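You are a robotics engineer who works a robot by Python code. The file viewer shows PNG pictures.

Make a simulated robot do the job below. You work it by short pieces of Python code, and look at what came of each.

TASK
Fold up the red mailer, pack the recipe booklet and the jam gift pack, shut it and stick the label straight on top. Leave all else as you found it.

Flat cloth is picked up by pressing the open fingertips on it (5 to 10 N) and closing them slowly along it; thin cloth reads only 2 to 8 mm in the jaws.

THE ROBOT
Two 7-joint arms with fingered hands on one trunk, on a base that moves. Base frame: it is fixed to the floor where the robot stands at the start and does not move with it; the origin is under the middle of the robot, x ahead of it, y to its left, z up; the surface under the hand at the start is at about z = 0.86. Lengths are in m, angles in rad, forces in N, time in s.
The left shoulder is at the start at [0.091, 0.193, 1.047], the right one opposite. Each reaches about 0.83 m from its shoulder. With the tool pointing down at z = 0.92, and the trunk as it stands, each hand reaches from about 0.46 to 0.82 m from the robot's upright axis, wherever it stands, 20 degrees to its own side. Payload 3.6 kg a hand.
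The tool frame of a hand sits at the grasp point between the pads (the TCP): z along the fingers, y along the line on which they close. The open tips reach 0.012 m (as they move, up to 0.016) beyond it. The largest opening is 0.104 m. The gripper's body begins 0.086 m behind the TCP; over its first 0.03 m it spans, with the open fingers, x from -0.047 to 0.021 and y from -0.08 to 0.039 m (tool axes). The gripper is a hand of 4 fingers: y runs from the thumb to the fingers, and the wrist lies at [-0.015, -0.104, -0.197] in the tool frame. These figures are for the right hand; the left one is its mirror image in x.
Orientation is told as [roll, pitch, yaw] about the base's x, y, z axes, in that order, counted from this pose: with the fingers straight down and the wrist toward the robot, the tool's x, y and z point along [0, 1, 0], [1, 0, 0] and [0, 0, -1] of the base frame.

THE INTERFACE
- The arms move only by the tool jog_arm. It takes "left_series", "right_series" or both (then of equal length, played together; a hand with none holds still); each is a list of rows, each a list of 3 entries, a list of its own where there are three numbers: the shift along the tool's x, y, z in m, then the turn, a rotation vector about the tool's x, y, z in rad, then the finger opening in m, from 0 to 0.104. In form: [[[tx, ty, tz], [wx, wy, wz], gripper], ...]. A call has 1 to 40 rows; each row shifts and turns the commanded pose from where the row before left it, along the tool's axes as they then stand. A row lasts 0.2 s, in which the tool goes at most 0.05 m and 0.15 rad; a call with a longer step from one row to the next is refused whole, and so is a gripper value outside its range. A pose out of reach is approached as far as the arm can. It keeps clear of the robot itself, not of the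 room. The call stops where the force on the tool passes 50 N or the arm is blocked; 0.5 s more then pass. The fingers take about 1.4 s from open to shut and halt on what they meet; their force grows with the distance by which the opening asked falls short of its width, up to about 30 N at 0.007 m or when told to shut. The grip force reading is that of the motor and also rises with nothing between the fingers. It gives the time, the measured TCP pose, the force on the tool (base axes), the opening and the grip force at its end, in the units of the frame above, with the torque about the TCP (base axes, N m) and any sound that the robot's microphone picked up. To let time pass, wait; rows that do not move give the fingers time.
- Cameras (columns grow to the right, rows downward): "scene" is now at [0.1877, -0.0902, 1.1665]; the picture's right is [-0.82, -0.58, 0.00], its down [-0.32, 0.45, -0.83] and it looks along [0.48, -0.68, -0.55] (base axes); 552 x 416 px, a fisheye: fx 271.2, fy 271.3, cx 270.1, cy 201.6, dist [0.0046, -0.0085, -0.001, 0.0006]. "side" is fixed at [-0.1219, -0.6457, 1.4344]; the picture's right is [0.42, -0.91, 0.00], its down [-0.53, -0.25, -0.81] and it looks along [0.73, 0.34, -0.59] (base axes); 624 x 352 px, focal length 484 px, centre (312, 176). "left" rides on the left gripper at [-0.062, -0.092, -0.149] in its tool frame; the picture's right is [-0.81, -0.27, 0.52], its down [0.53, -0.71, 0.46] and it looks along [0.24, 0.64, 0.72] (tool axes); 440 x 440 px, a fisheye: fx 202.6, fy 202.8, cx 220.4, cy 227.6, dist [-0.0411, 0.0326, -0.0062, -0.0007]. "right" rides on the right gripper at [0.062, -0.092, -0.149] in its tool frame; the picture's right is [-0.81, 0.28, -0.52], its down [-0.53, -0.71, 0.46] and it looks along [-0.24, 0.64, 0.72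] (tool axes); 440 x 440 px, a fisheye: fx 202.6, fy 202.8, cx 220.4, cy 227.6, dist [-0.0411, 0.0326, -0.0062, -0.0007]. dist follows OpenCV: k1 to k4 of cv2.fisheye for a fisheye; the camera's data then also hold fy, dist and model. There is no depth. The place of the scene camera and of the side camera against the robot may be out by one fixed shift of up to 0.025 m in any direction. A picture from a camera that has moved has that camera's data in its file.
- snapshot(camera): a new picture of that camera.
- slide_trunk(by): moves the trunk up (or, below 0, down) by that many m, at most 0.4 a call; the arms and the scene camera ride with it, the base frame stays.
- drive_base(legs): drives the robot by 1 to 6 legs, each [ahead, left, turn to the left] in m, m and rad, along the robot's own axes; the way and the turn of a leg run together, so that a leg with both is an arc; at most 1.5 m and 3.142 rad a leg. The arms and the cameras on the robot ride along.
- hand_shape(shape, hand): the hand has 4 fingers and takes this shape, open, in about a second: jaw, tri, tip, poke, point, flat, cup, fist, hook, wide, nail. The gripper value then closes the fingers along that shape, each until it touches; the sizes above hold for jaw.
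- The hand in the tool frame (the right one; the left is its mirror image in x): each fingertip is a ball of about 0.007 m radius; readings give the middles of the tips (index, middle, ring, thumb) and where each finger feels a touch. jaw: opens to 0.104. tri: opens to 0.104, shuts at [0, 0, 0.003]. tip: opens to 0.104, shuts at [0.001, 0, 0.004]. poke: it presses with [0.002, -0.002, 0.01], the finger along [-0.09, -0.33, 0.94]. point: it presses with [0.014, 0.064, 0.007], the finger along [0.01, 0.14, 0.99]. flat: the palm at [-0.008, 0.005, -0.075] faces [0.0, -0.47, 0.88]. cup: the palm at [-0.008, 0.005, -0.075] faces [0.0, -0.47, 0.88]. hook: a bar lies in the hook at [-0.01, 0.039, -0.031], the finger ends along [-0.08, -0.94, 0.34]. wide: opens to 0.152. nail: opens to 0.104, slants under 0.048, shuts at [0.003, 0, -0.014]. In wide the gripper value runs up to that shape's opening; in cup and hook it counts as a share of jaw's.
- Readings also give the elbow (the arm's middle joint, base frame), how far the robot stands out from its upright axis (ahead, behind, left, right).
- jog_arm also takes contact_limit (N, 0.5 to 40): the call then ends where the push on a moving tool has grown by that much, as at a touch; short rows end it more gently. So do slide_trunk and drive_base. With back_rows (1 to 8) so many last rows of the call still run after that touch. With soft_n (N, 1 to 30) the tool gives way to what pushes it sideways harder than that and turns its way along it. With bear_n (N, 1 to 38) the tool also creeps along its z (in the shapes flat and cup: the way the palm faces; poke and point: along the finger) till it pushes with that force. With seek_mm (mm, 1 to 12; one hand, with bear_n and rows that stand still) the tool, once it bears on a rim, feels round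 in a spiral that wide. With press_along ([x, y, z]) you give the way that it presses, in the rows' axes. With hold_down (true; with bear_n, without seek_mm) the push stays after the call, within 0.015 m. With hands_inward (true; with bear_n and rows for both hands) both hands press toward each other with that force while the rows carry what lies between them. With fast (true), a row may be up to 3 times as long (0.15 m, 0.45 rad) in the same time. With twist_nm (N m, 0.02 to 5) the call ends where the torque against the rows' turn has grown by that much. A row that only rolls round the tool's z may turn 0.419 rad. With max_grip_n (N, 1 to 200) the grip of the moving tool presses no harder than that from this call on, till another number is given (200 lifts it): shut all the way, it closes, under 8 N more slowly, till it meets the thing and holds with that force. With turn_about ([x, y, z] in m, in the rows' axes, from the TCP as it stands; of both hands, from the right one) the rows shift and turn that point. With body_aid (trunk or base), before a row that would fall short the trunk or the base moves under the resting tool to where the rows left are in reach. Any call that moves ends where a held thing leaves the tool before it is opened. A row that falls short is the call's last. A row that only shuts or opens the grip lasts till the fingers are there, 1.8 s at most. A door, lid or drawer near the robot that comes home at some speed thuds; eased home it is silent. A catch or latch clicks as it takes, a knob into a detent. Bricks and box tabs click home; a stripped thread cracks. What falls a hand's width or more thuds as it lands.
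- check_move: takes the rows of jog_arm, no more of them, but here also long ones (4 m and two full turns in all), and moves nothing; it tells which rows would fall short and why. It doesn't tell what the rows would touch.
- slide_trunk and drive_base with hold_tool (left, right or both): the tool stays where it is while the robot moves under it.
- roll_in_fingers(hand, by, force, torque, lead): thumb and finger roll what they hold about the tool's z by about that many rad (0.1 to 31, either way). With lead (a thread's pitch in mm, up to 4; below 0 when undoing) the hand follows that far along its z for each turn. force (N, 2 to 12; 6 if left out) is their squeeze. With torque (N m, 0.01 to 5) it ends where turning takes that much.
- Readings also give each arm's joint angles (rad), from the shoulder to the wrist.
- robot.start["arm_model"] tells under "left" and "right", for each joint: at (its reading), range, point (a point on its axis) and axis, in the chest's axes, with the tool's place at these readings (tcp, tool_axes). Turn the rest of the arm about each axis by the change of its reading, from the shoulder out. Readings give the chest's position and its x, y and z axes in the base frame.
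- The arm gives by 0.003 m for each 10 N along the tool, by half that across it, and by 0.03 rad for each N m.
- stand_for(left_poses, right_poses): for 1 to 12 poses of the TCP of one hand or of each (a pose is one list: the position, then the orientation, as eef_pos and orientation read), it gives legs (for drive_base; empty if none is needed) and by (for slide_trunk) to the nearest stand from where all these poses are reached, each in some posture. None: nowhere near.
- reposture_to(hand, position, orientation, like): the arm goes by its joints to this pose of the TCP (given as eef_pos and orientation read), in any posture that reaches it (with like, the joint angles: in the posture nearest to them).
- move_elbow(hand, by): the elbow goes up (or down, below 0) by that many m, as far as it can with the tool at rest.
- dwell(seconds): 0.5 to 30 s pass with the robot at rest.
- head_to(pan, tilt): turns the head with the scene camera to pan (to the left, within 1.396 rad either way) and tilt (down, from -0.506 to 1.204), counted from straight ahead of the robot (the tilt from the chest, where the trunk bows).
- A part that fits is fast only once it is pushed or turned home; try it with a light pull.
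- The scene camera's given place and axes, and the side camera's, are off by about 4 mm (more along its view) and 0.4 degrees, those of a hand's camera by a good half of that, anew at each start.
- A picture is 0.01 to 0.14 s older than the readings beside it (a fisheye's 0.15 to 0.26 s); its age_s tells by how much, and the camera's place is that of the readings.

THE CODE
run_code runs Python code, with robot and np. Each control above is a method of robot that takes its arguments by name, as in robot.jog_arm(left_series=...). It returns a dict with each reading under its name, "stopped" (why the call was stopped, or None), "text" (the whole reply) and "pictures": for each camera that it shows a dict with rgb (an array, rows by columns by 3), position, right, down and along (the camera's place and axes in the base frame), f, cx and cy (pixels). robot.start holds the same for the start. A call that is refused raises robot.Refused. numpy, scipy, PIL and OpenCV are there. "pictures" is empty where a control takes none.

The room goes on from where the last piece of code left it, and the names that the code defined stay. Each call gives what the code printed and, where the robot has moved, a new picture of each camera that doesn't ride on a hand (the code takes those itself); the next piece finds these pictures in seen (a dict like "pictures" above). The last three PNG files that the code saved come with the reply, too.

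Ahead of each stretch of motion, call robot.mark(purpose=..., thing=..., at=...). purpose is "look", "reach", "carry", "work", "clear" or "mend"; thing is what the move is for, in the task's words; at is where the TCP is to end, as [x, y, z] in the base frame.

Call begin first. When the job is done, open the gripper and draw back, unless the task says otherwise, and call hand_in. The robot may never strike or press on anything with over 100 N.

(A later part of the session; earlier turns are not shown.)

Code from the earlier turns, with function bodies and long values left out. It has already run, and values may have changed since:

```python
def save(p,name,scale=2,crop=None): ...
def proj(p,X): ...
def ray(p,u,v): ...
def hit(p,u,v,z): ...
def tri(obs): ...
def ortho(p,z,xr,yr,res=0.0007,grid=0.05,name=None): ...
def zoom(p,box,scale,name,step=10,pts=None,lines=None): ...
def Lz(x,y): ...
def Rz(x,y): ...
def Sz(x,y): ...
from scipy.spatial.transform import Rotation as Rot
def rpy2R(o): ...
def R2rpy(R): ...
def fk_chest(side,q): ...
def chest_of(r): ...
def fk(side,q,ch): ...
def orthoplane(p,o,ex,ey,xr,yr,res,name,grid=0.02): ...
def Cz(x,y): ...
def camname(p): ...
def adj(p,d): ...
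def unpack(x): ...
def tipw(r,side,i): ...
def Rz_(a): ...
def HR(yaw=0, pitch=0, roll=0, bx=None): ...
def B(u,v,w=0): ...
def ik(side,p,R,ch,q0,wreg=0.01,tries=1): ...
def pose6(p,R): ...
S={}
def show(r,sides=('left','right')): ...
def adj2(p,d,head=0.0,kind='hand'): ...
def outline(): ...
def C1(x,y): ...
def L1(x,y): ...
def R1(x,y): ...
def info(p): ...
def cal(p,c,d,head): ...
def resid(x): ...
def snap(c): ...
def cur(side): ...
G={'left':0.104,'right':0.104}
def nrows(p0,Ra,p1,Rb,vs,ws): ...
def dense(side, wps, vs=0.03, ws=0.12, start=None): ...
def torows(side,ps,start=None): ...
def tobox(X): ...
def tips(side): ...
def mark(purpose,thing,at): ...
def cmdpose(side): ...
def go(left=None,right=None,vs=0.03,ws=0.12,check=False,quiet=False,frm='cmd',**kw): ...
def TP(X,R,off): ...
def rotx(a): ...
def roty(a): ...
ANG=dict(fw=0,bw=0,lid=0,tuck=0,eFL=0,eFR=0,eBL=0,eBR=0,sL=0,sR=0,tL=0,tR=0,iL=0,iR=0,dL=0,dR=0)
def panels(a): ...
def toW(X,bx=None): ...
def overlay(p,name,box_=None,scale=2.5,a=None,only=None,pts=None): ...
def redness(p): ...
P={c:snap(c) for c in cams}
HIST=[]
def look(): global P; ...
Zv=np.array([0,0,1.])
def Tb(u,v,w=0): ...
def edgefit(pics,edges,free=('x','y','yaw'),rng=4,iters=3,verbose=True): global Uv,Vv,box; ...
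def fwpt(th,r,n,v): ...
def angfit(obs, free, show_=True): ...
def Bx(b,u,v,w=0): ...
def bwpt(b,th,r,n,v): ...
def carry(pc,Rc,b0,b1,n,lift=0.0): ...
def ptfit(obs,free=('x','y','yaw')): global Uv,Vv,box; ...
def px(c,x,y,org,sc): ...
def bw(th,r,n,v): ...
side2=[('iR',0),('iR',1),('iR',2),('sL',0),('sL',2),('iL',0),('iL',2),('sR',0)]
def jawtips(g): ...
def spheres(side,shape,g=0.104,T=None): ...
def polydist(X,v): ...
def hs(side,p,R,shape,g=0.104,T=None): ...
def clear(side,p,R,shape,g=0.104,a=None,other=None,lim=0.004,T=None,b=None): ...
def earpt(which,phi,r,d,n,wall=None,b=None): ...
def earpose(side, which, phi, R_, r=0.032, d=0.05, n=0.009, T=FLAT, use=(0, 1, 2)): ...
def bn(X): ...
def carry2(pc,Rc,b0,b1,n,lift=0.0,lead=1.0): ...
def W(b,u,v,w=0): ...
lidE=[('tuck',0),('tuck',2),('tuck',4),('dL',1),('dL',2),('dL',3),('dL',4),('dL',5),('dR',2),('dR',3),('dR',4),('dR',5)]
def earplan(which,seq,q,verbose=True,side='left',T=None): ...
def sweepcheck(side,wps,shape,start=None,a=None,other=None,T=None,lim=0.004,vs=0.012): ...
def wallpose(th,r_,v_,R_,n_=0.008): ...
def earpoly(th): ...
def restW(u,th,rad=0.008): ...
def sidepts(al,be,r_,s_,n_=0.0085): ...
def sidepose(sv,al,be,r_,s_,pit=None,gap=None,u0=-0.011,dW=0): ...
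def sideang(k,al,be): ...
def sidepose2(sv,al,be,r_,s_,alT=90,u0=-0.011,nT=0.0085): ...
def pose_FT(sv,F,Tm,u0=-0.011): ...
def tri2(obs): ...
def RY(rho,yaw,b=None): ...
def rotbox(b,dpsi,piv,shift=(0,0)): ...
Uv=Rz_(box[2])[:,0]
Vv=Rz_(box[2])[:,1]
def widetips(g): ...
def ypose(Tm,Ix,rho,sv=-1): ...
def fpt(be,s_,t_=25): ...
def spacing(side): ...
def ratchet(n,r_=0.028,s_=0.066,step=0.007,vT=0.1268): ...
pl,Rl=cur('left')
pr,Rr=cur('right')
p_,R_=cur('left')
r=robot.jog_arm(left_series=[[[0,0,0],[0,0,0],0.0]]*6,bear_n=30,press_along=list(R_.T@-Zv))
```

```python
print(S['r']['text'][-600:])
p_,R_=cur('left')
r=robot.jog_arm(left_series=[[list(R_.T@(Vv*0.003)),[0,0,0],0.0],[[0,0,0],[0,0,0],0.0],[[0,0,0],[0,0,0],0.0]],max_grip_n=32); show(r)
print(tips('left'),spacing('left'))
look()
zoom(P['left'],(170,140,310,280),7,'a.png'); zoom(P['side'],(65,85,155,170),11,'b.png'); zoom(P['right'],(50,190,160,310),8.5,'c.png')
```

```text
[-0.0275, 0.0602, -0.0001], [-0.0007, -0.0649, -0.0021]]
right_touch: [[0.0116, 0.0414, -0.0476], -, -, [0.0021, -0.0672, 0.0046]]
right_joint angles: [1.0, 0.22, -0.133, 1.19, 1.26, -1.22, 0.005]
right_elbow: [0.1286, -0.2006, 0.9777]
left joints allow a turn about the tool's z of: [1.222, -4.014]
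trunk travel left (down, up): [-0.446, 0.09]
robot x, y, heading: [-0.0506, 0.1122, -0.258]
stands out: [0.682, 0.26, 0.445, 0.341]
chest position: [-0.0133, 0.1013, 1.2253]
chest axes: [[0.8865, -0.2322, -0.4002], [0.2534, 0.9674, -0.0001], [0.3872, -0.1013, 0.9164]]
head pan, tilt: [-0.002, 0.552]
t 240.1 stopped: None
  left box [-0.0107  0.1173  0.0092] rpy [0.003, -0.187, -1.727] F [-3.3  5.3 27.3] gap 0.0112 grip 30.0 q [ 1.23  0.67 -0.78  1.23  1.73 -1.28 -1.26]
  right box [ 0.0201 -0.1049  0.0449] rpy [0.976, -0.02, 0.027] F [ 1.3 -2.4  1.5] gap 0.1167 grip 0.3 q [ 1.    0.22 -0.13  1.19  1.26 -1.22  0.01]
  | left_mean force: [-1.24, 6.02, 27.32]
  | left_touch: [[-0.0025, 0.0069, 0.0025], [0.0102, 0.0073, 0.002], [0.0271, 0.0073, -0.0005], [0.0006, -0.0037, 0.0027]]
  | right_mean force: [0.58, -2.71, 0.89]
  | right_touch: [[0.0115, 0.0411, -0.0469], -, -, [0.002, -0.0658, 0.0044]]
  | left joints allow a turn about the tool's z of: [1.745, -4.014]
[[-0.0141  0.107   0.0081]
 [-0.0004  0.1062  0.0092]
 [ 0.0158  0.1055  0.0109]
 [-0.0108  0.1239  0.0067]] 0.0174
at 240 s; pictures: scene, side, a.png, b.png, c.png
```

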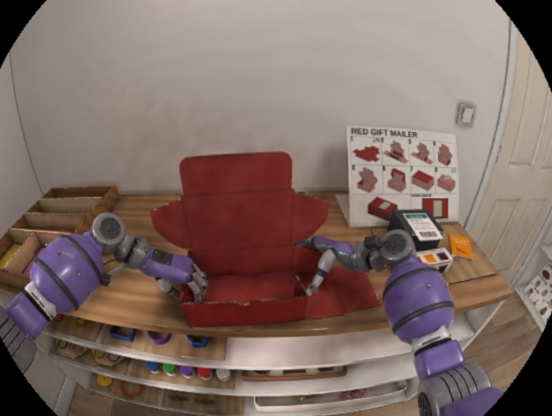

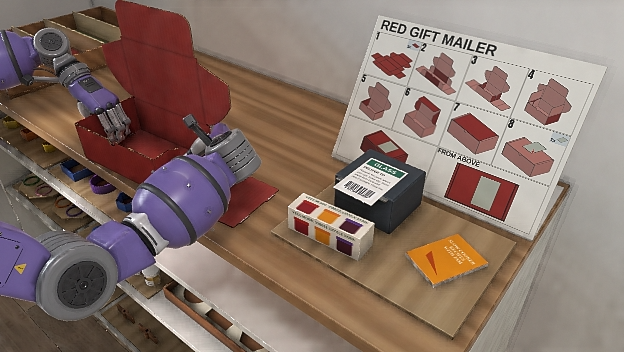

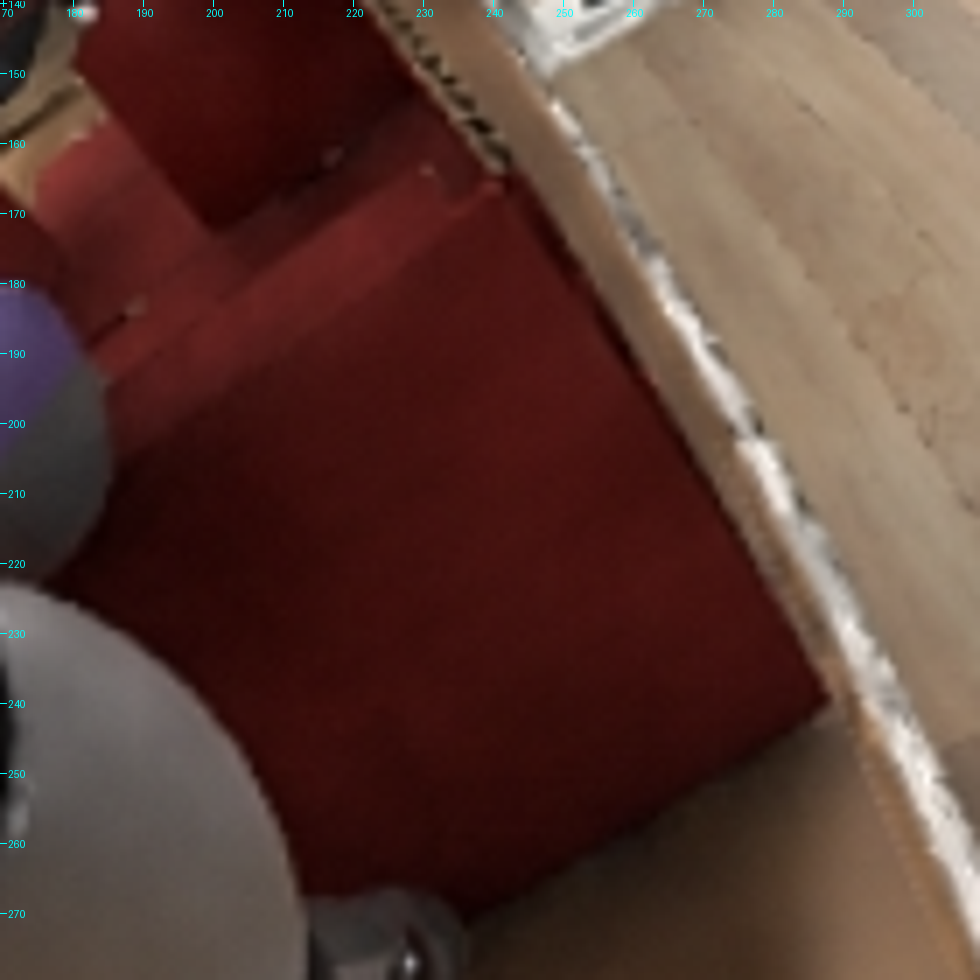

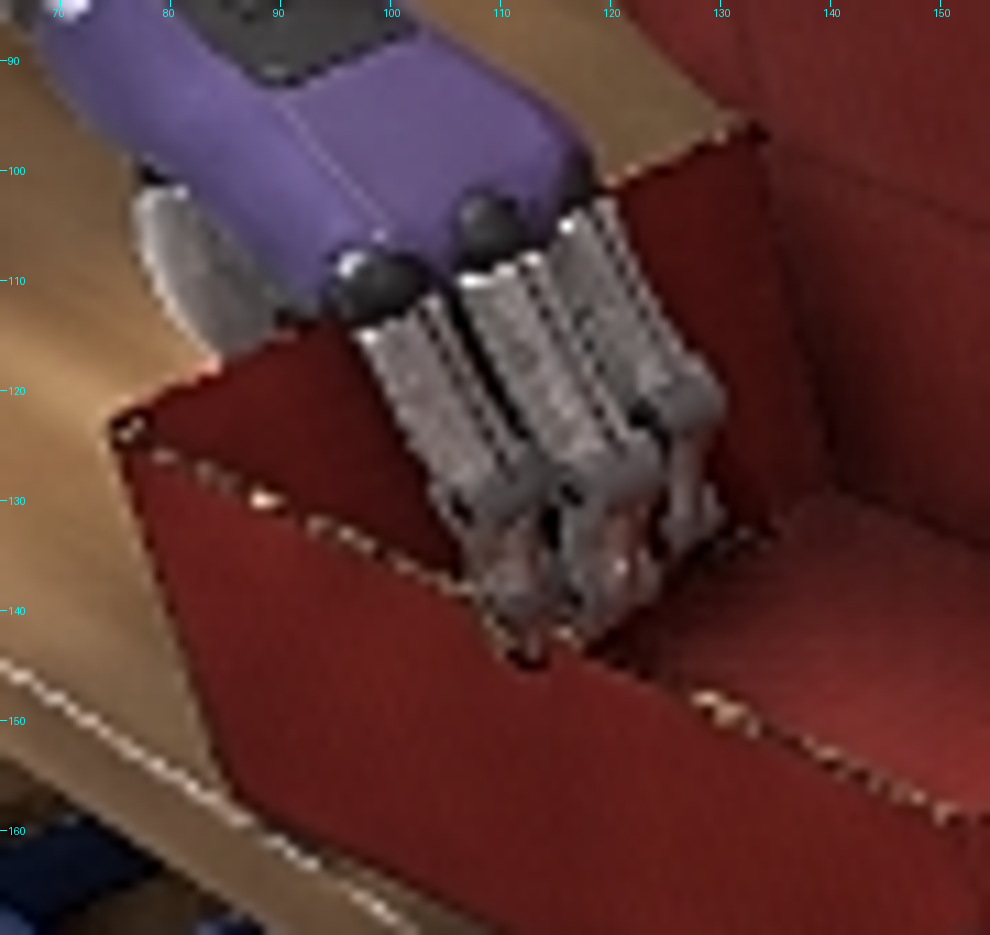

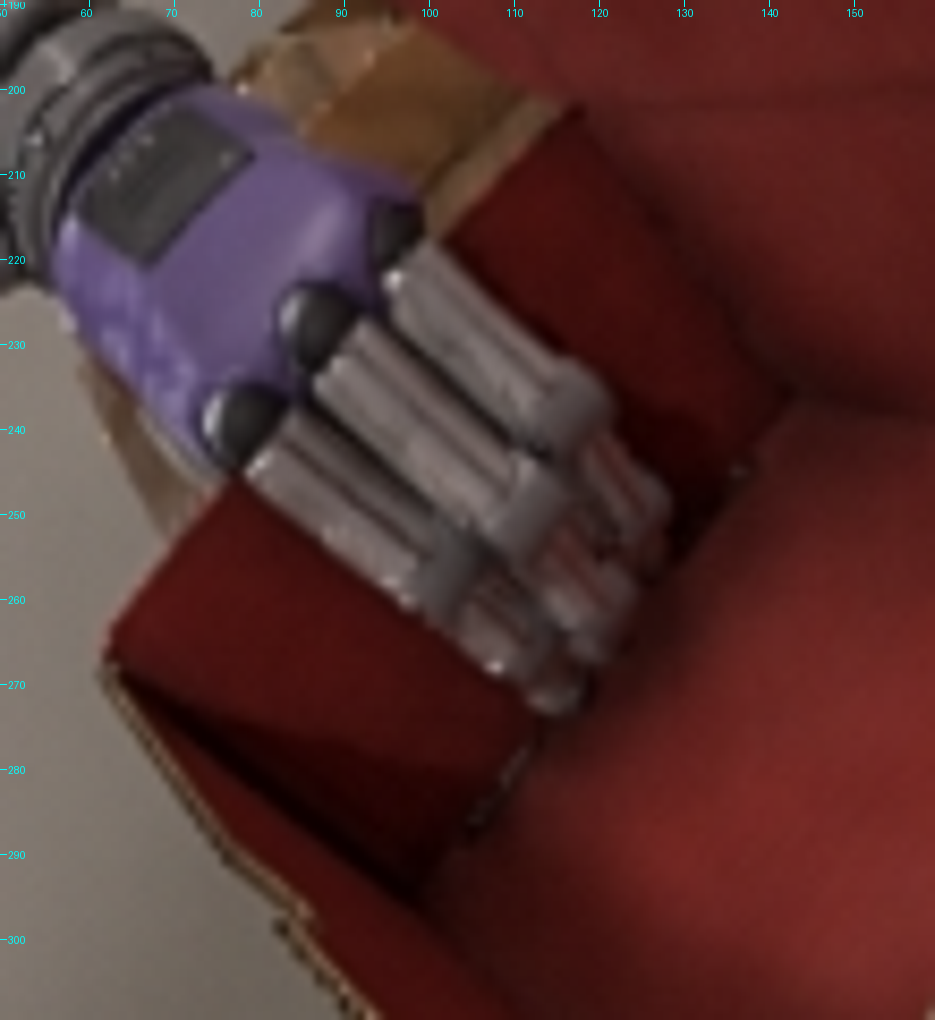

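```python
pl,Rl=cur('left'); off=np.array([-0.012,0.013,-0.077]); Xp=pl+Rl@off; print(tobox(Xp))
rows=[]; Ra=Rl; pa=pl
for k in range(1,6):
    Rb=Rot.from_rotvec(-Vv*np.radians(22*k/5)).as_matrix()@Rl; pb=Xp-Rb@off
    rows.append([list(Ra.T@(pb-pa)),list(Rot.from_matrix(Ra.T@Rb).as_rotvec()),0.0]); Ra,pa=Rb,pb
print(tobox(pb), robot.check_move(left_series=rows)['text'].split('\n')[0])
Rm=Rot.from_rotvec(-Vv*np.radians(11)).as_matrix()@Rl
r=robot.jog_arm(left_series=rows+[[[0,0,0],[0,0,0],0.0]]*3,bear_n=26,press_along=list(Rm.T@-Zv),max_grip_n=12); show(r)
print(tips('left'),spacing('left'))
look(); edgefit([P['scene'],P['side']],side2[:3]+[('sR',0),('sR',2)]+lidE,('x','y','yaw','bw'),rng=8)
zoom(P['left'],(150,120,330,300),5.5,'a.png'); zoom(P['side'],(55,85,155,170),10,'b.png'); zoom(P['right'],(50,190,160,310),8.5,'c.png')
```

```text
[-0.02296601  0.11877927  0.08723876]
[0.0176121  0.1172785  0.01946587] every row is in reach
t 241.9 stopped: None
  left box [0.0141 0.1169 0.0142] rpy [0.365, -0.183, -1.788] F [-5.8  2.6 25.5] gap 0.0118 grip 12.1 q [ 1.1   0.74 -0.71  1.44  1.63 -1.02 -1.4 ]
  right box [ 0.0196 -0.1046  0.0454] rpy [0.977, -0.02, 0.029] F [ 0.3 -1.3  0.9] gap 0.1167 grip 1.0 q [ 1.    0.22 -0.13  1.19  1.26 -1.22  0.01]
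  | left_mean force: [-6.17, 4.03, 24.73]
  | left_touch: [[-0.0042, 0.0044, 0.002], [0.0101, 0.0049, 0.0017], [0.0277, 0.0061, -0.0007], [-0.0063, -0.0039, 0.0028]]
  | right_mean force: [0.04, -2.52, 0.82]
  | right_touch: [[0.0123, 0.0419, -0.0479], -, -, [0.0035, -0.0651, 0.004]]
  | left joints allow a turn about the tool's z of: [2.443, -2.793]
  | heard: click, click
[[0.01   0.1067 0.0113]
 [0.0244 0.1055 0.0171]
 [0.0396 0.1058 0.0259]
 [0.0102 0.126  0.0079]] 0.0202
fit {'x': -0.5, 'y': 0.1, 'yaw': -0.3, 'bw': 91.0} n 230 med 0.52 bench [-0.0887  0.0421] yaw 4.9
at 242 s; pictures: scene, side, a.png, b.png, c.png
```

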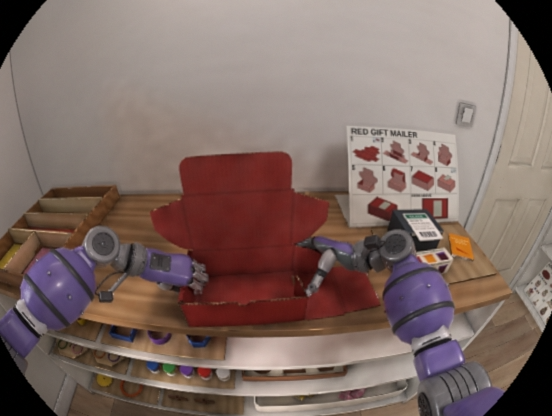

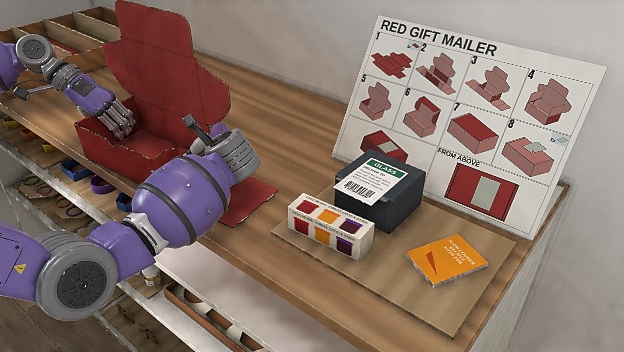

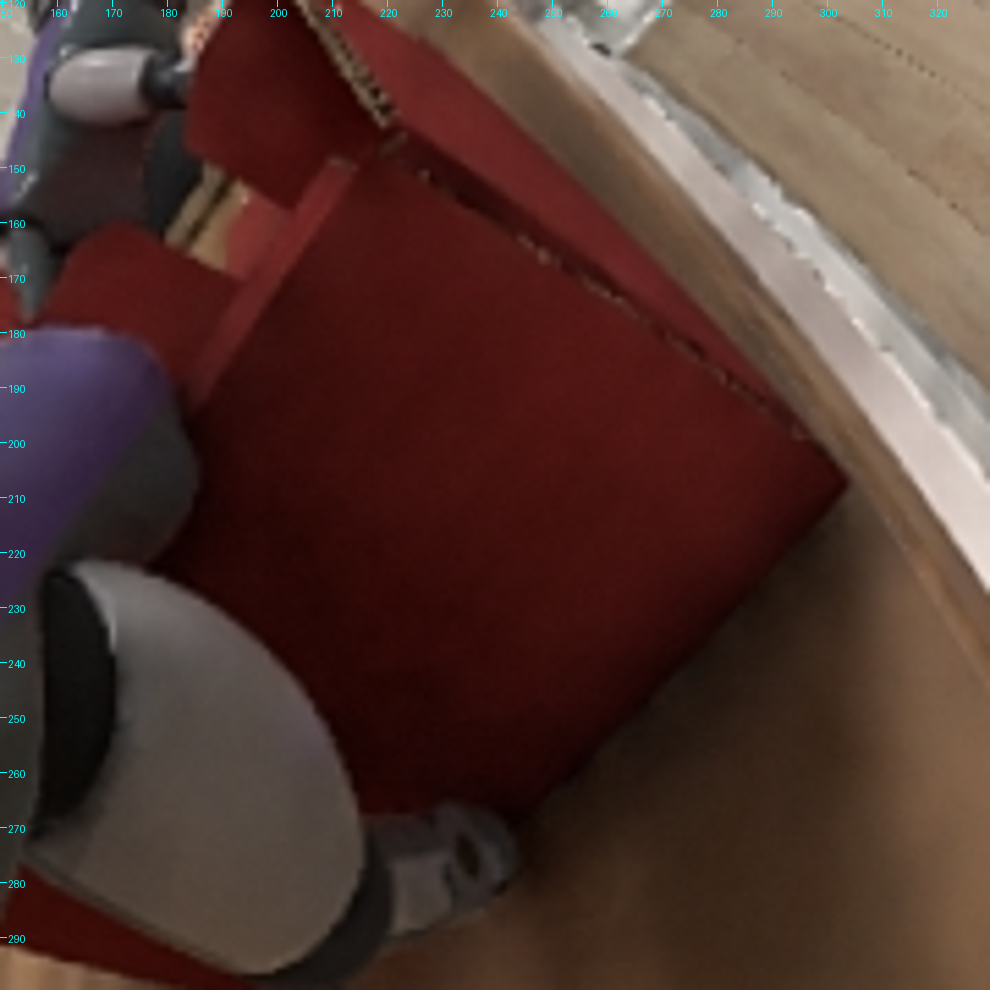

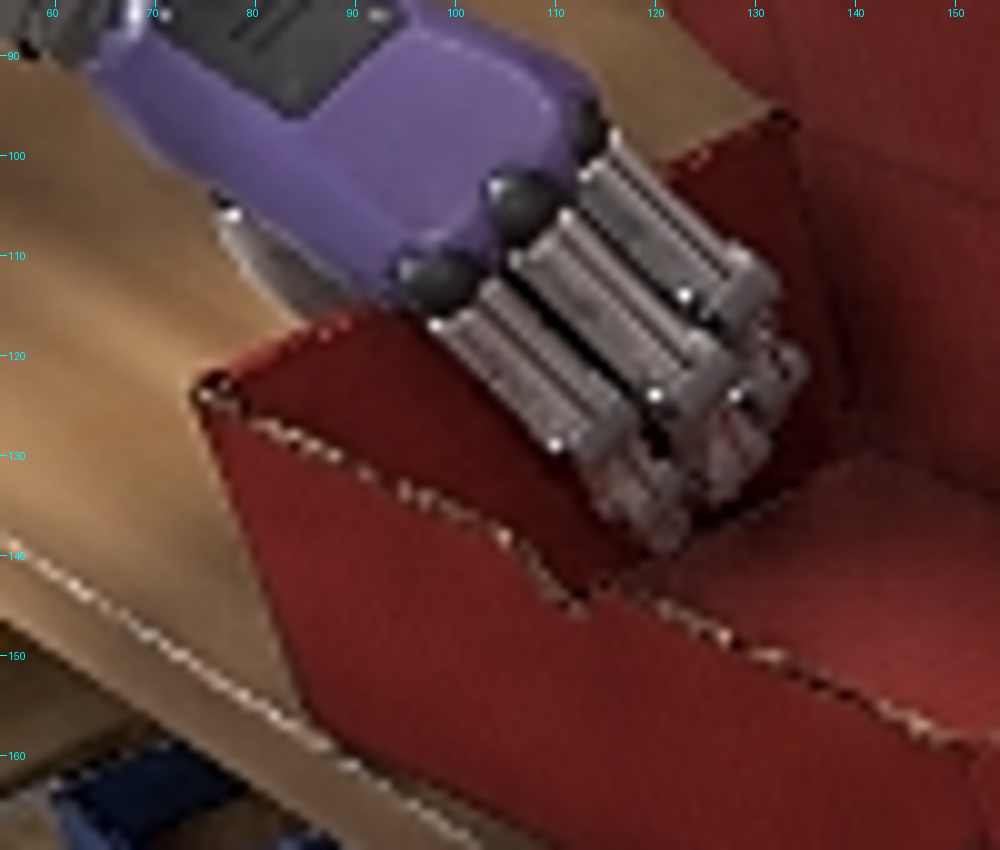

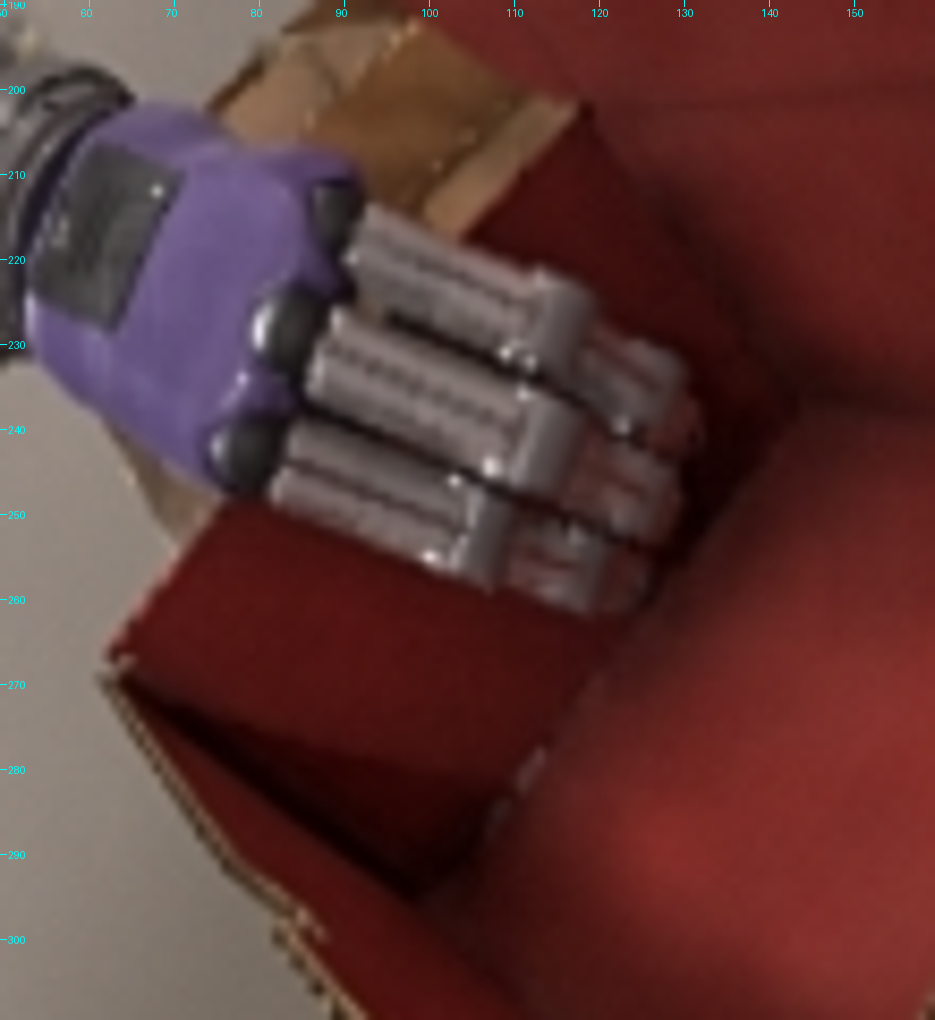

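```python
ANG.update(sL=90,tL=90,iL=90,fw=89,bw=90,eFL=90,eBL=90,eFR=25,eBR=15)
print(tips('right'))
def fpose(i,X,g,rho,yaw=0):
    R_=RY(rho,yaw); T=widetips(g)*[-1,1,1]; return (TP(B(*X),R_,T[i]),R_,g)
def rep(ws,angs,side='right'):
    q=np.array(S['r'][side+'_joint angles'])
    for w,a in zip(ws,angs):
        p_,R_,g_=w[:3]; T=widetips(g_); q,e,ea,mg,pts=ik(side,p_,R_,chest_of(S['r']),q)
        print(g_,[tobox(p_+R_@(t*[-1,1,1])).round(3).tolist() for t in T[[0,2,3]]],'e%.3f mg%.2f'%(e,mg),clear(side,p_,R_,'jaw',g_,T=T,a=a))
EB=[fpose(0,(0.066,-0.145,0.052),0.152,40),fpose(0,(0.04,-0.146,0.05),0.152,42),fpose(0,(0.023,-0.128,0.05),0.152,45),fpose(0,(0.021,-0.105,0.05),0.152,48),fpose(0,(0.03,-0.085,0.05),0.152,50),fpose(0,(0.039,-0.077,0.05),0.152,50)]
rep(EB,[dict(eBR=a) for a in (35,60,85,111,135,150)])
EF=[fpose(0,(0.02,-0.14,0.05),0.1,45),fpose(3,(-0.07,-0.152,0.045),0.05,42),fpose(3,(-0.042,-0.148,0.045),0.05,42),fpose(3,(-0.027,-0.126,0.045),0.05,42),fpose(3,(-0.028,-0.10,0.045),0.05,42),fpose(3,(-0.036,-0.076,0.045),0.05,42)]
rep(EF,[dict(eBR=b,eFR=a) for a,b in ((25,85),(25,85),(55,85),(87,87),(120,120),(146,146))])
```

```text
[[ 0.0833 -0.0892  0.0526]
 [ 0.0858 -0.0981  0.0369]
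 [ 0.0829 -0.1083  0.0239]
 [-0.0429 -0.1191  0.0447]]
0.152 [[0.066, -0.145, 0.052], [0.065, -0.168, 0.027], [-0.101, -0.149, 0.047]] e0.000 mg0.73 eBR:index 3
0.152 [[0.04, -0.146, 0.05], [0.039, -0.17, 0.026], [-0.127, -0.15, 0.046]] e0.000 mg0.80 eBR:index 2
0.152 [[0.023, -0.128, 0.05], [0.022, -0.153, 0.027], [-0.144, -0.132, 0.046]] e0.000 mg0.69 eBR:index 0
0.152 [[0.021, -0.105, 0.05], [0.02, -0.132, 0.029], [-0.146, -0.109, 0.046]] e0.000 mg0.65 eFR:palm 3; eBR:index 1
0.152 [[0.03, -0.085, 0.05], [0.029, -0.112, 0.03], [-0.137, -0.09, 0.046]] e0.000 mg0.66 eFR:palm 4; eBR:index 1
0.152 [[0.039, -0.077, 0.05], [0.038, -0.104, 0.03], [-0.128, -0.082, 0.046]] e0.000 mg0.70 fw:thumbB 2; eFR:thumbB 3; eBR:index 2
0.1 [[0.02, -0.14, 0.05], [0.019, -0.165, 0.027], [-0.095, -0.144, 0.046]] e0.000 mg0.78 
0.05 [[-0.005, -0.148, 0.049], [-0.006, -0.172, 0.026], [-0.07, -0.152, 0.045]] e0.000 mg0.82 eFR:thumb 4
0.05 [[0.023, -0.144, 0.049], [0.022, -0.168, 0.026], [-0.042, -0.148, 0.045]] e0.000 mg0.82 eFR:thumb 0
0.05 [[0.038, -0.122, 0.049], [0.037, -0.146, 0.026], [-0.027, -0.126, 0.045]] e0.000 mg0.79 eFR:thumb 0; eBR:index -3
0.05 [[0.037, -0.096, 0.049], [0.036, -0.12, 0.026], [-0.028, -0.1, 0.045]] e0.000 mg0.77 eFR:thumb 1; eBR:index -7
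0.05 [[0.029, -0.072, 0.049], [0.028, -0.096, 0.026], [-0.036, -0.076, 0.045]] e0.000 mg0.76 eFR:thumb 1; eBR:index 4
at 242 s; pictures: none, as the robot has not moved
```

```python
EB=[fpose(0,(0.066,-0.15,0.052),0.152,41),fpose(0,(0.04,-0.147,0.05),0.152,45),fpose(0,(0.023,-0.128,0.05),0.152,49),fpose(0,(0.021,-0.105,0.05),0.152,53),fpose(0,(0.03,-0.084,0.05),0.152,55),fpose(0,(0.040,-0.075,0.05),0.152,55)]
pr,Rr=cur('right')
w0=[(pr-Vv*0.012-Uv*0.004,Rr,0.152,2),fpose(0,(0.087,-0.15,0.054),0.152,38,4)]
mark('work','red mailer right back ear',EB[-1][0])
go(right=w0+EB,frm='cur',vs=0.022)
print(tips('right'))
look(); edgefit([P['scene'],P['side']],side2[:3]+[('sR',0),('sR',2)]+lidE,('x','y','yaw','bw'),rng=8)
ANG.update(eBR=146,eFR=35)
overlay(P['scene'],'a.png',(160,170,460,416),3.5); overlay(P['right'],'c.png',(20,40,380,400),2.8)
```

```text
t 245.2 stopped: None
  left box [0.0142 0.1168 0.0157] rpy [0.365, -0.185, -1.788] F [-3.4  2.  24.3] gap 0.0115 grip 11.9 q [ 1.1   0.74 -0.71  1.44  1.63 -1.02 -1.4 ]
  right box [-0.0468 -0.0692  0.0361] rpy [0.615, 0.003, -0.164] F [-2.9 -1.1  0.1] gap 0.1515 grip 0.1 q [ 0.75  0.25 -0.31  1.84  0.64 -1.25  0.55]
  | left_touch: [[-0.0066, 0.0057, 0.0019], [0.0106, 0.0056, 0.0026], [0.0272, 0.007, -0.0012], [-0.0039, -0.0047, 0.0029]]
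  | right_touch: [[0.0113, 0.0876, -0.0094], -, -, [-0.0039, -0.0322, -0.0607]]
  | right joints allow a turn about the tool's z of: [1.222, -2.443]
   err right [-0.0033  0.0029  0.0006] 0.005
[[ 0.0351 -0.0707  0.0508]
 [ 0.0357 -0.087   0.0405]
 [ 0.0374 -0.1008  0.0346]
 [-0.1306 -0.0779  0.048 ]]
fit {'x': -0.1, 'y': -0.4, 'yaw': -1.4, 'bw': 91.2} n 236 med 0.47 bench [-0.0887  0.0417] yaw 4.0
at 245 s; pictures: scene, side, a.png, c.png
```

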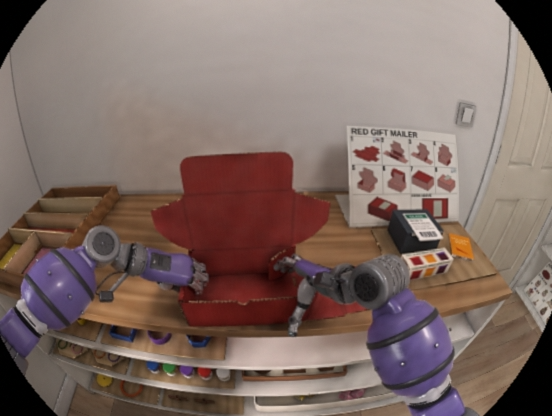

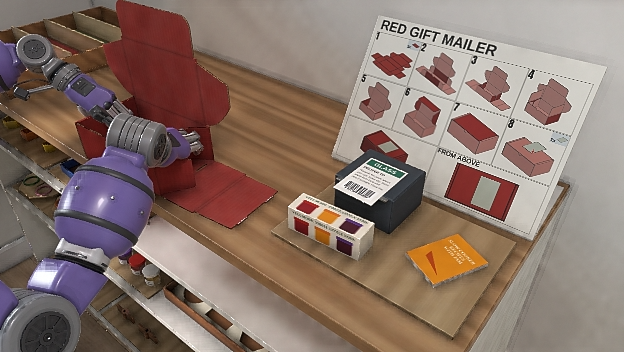

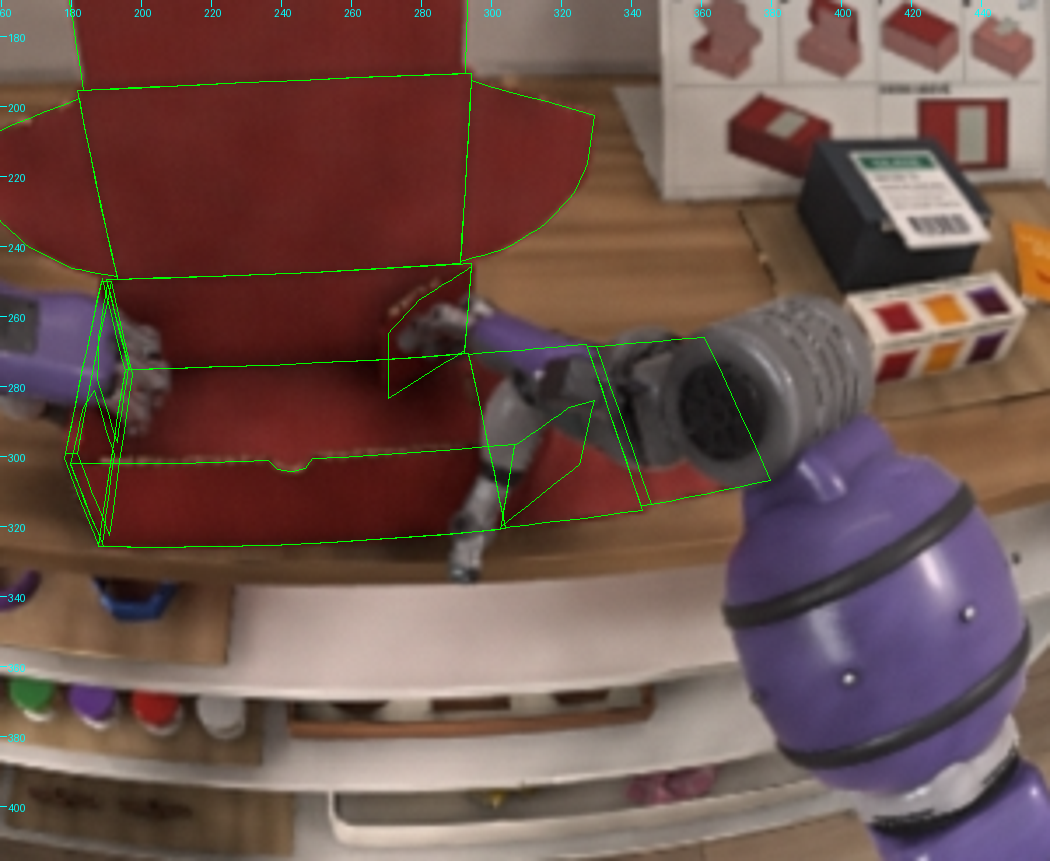

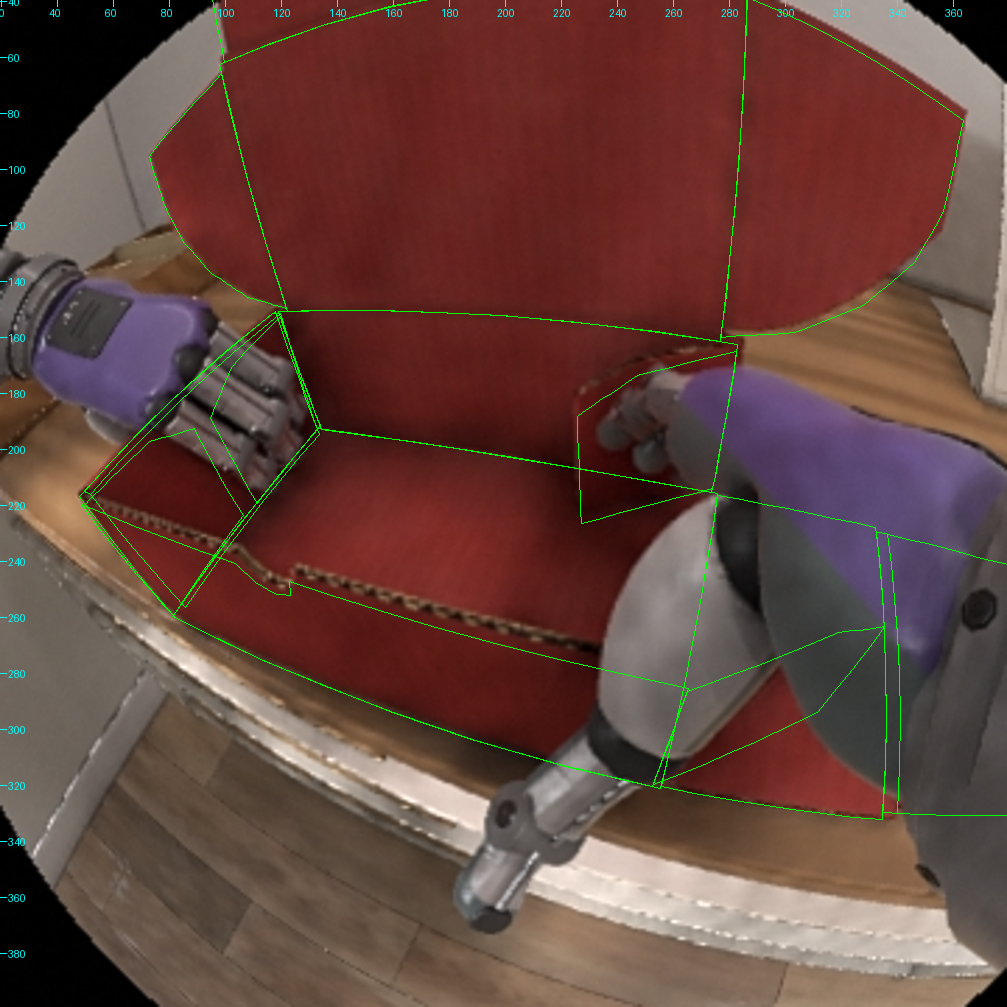

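```python
EF0=[fpose(0,(0.022,-0.10,0.052),0.152,54),fpose(0,(0.012,-0.145,0.05),0.12,46),(*fpose(3,(-0.078,-0.154,0.045),0.05,42),5)]
mark('reach','red mailer right front ear',EF0[-1][0])
go(right=EF0,frm='cur',vs=0.022)
print(tips('right'))
look(); ANG.update(eBR=86,eFR=35)
overlay(P['scene'],'a.png',(220,220,400,360),5.5); overlay(P['right'],'c.png',(20,100,380,400),2.8)
```

```text
t 248.4 stopped: None
  left box [0.0129 0.1174 0.0158] rpy [0.366, -0.185, -1.793] F [-4.4  1.4 25.6] gap 0.0109 grip 11.4 q [ 1.1   0.74 -0.71  1.44  1.63 -1.02 -1.41]
  right box [-0.0405 -0.1606  0.0474] rpy [0.833, -0.007, -0.172] F [-0.4  0.5 -0.1] gap 0.0491 grip 0.0 q [ 0.7   0.39 -0.07  1.72  1.08 -1.18  0.34]
  | left_touch: [[-0.0063, 0.0047, 0.0018], [0.0114, 0.0058, 0.0018], [0.0272, 0.0069, -0.0006], [-0.0033, -0.0032, 0.0031]]
  | right joints allow a turn about the tool's z of: [2.793, -1.745]
   err right [ 0.005  -0.0021 -0.0016] 0.01
[[-0.0088 -0.1532  0.0492]
 [-0.0085 -0.1655  0.0373]
 [-0.0091 -0.1788  0.0281]
 [-0.073  -0.159   0.0442]]
at 248 s; pictures: scene, side, a.png, c.png
```

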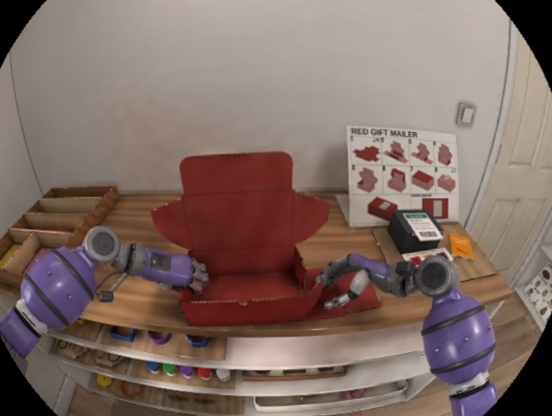

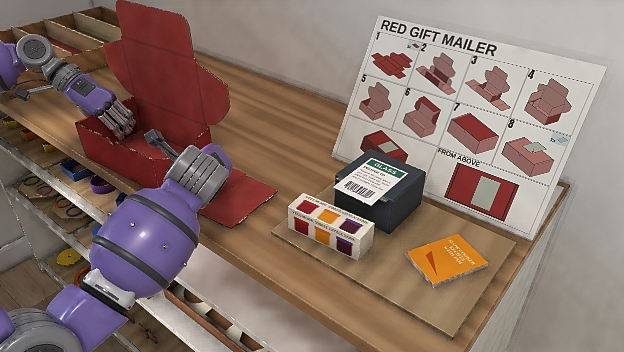

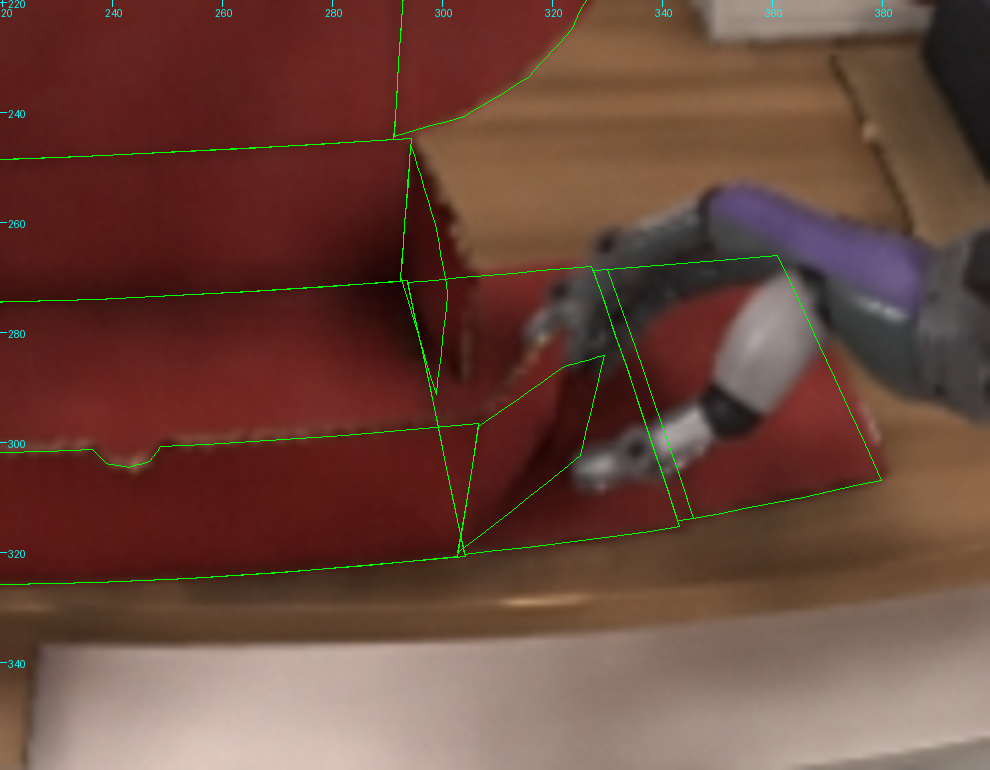

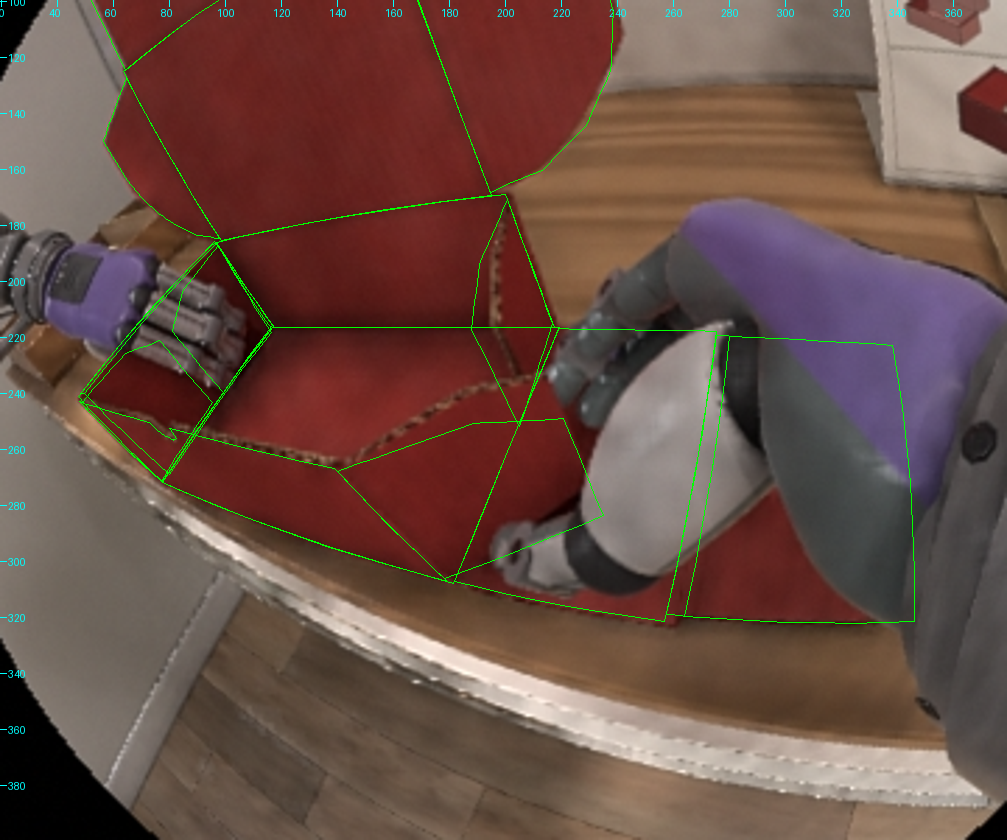

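```python
EF=[fpose(3,(-0.042,-0.149,0.045),0.05,42),fpose(3,(-0.029,-0.127,0.045),0.05,42),fpose(3,(-0.031,-0.10,0.045),0.05,42),fpose(3,(-0.0325,-0.079,0.045),0.05,42),(*fpose(3,(-0.044,-0.072,0.045),0.074,42),3)]
mark('work','red mailer right ears',EF[-1][0])
go(right=EF,frm='cur',vs=0.02)
print(tips('right'))
look(); ANG.update(eBR=153,eFR=153)
overlay(P['scene'],'a.png',(220,220,400,360),5.5,only=['eFR','eBR'])
w=[(*fpose(3,(-0.044,-0.135,0.045),0.074,42),7)]
mark('clear','red mailer right ears',w[-1][0])
go(right=w,frm='cur')
look(); ANG.update(eBR=86,eFR=86)
overlay(P['scene'],'b.png',(220,220,400,360),5.5,only=['eFR','eBR']); overlay(P['right'],'c.png',(60,120,320,360),4)
```

```text
t 251.1 stopped: None
  left box [0.0131 0.1176 0.0158] rpy [0.366, -0.185, -1.793] F [-3.3  1.4 25.7] gap 0.0108 grip 12.2 q [ 1.1   0.74 -0.71  1.43  1.63 -1.02 -1.41]
  right box [ 0.0002 -0.0753  0.0483] rpy [0.835, 0.005, -0.183] F [-0.6 -0.7  0.4] gap 0.075 grip 13.1 q [ 0.83  0.22 -0.23  1.61  0.87 -1.12  0.46]
  | left_touch: [[-0.0058, 0.0052, 0.0022], [0.0108, 0.0063, 0.0014], [0.0269, 0.0074, -0.0024], [-0.0031, -0.0041, 0.0034]]
  | right_touch: [-, [-0.0101, 0.0611, -0.008], -, [0.0043, -0.0491, 0.0092]]
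  | right joints allow a turn about the tool's z of: [2.269, -1.571]
   err right [-0.0003  0.0002  0.0001] 0.008
[[ 0.0448 -0.0687  0.0498]
 [ 0.0418 -0.0799  0.0375]
 [ 0.0449 -0.0934  0.0275]
 [-0.0419 -0.0724  0.0462]]
t 253.5 stopped: stopped in row 7 (right hand): the held thing left the tool; the commanded pose is now the measured one
  left box [0.016  0.1163 0.0144] rpy [0.358, -0.185, -1.788] F [ 1.6 -0.3  3.2] gap 0.0102 grip 12.4 q [ 1.11  0.73 -0.71  1.43  1.63 -1.03 -1.4 ]
  right box [ 0.005  -0.1345  0.0473] rpy [0.839, 0.001, -0.175] F [-0.6 -0.2  0.2] gap 0.0751 grip 0.0 q [ 0.84  0.32 -0.15  1.56  1.03 -1.14  0.34]
  | left_touch: [[-0.0062, 0.0059, 0.001], [0.0109, 0.0071, 0.002], [0.0273, 0.0068, -0.0006], [-0.004, -0.0038, 0.0031]]
  | right joints allow a turn about the tool's z of: [2.269, -1.396]
  | stopped in row 7 (right hand): the held thing left the tool; the commanded pose is now the measured one
   err right [ 0.0045  0.004  -0.0009] 0.002
at 253 s; pictures: scene, side, a.png, b.png, c.png
```

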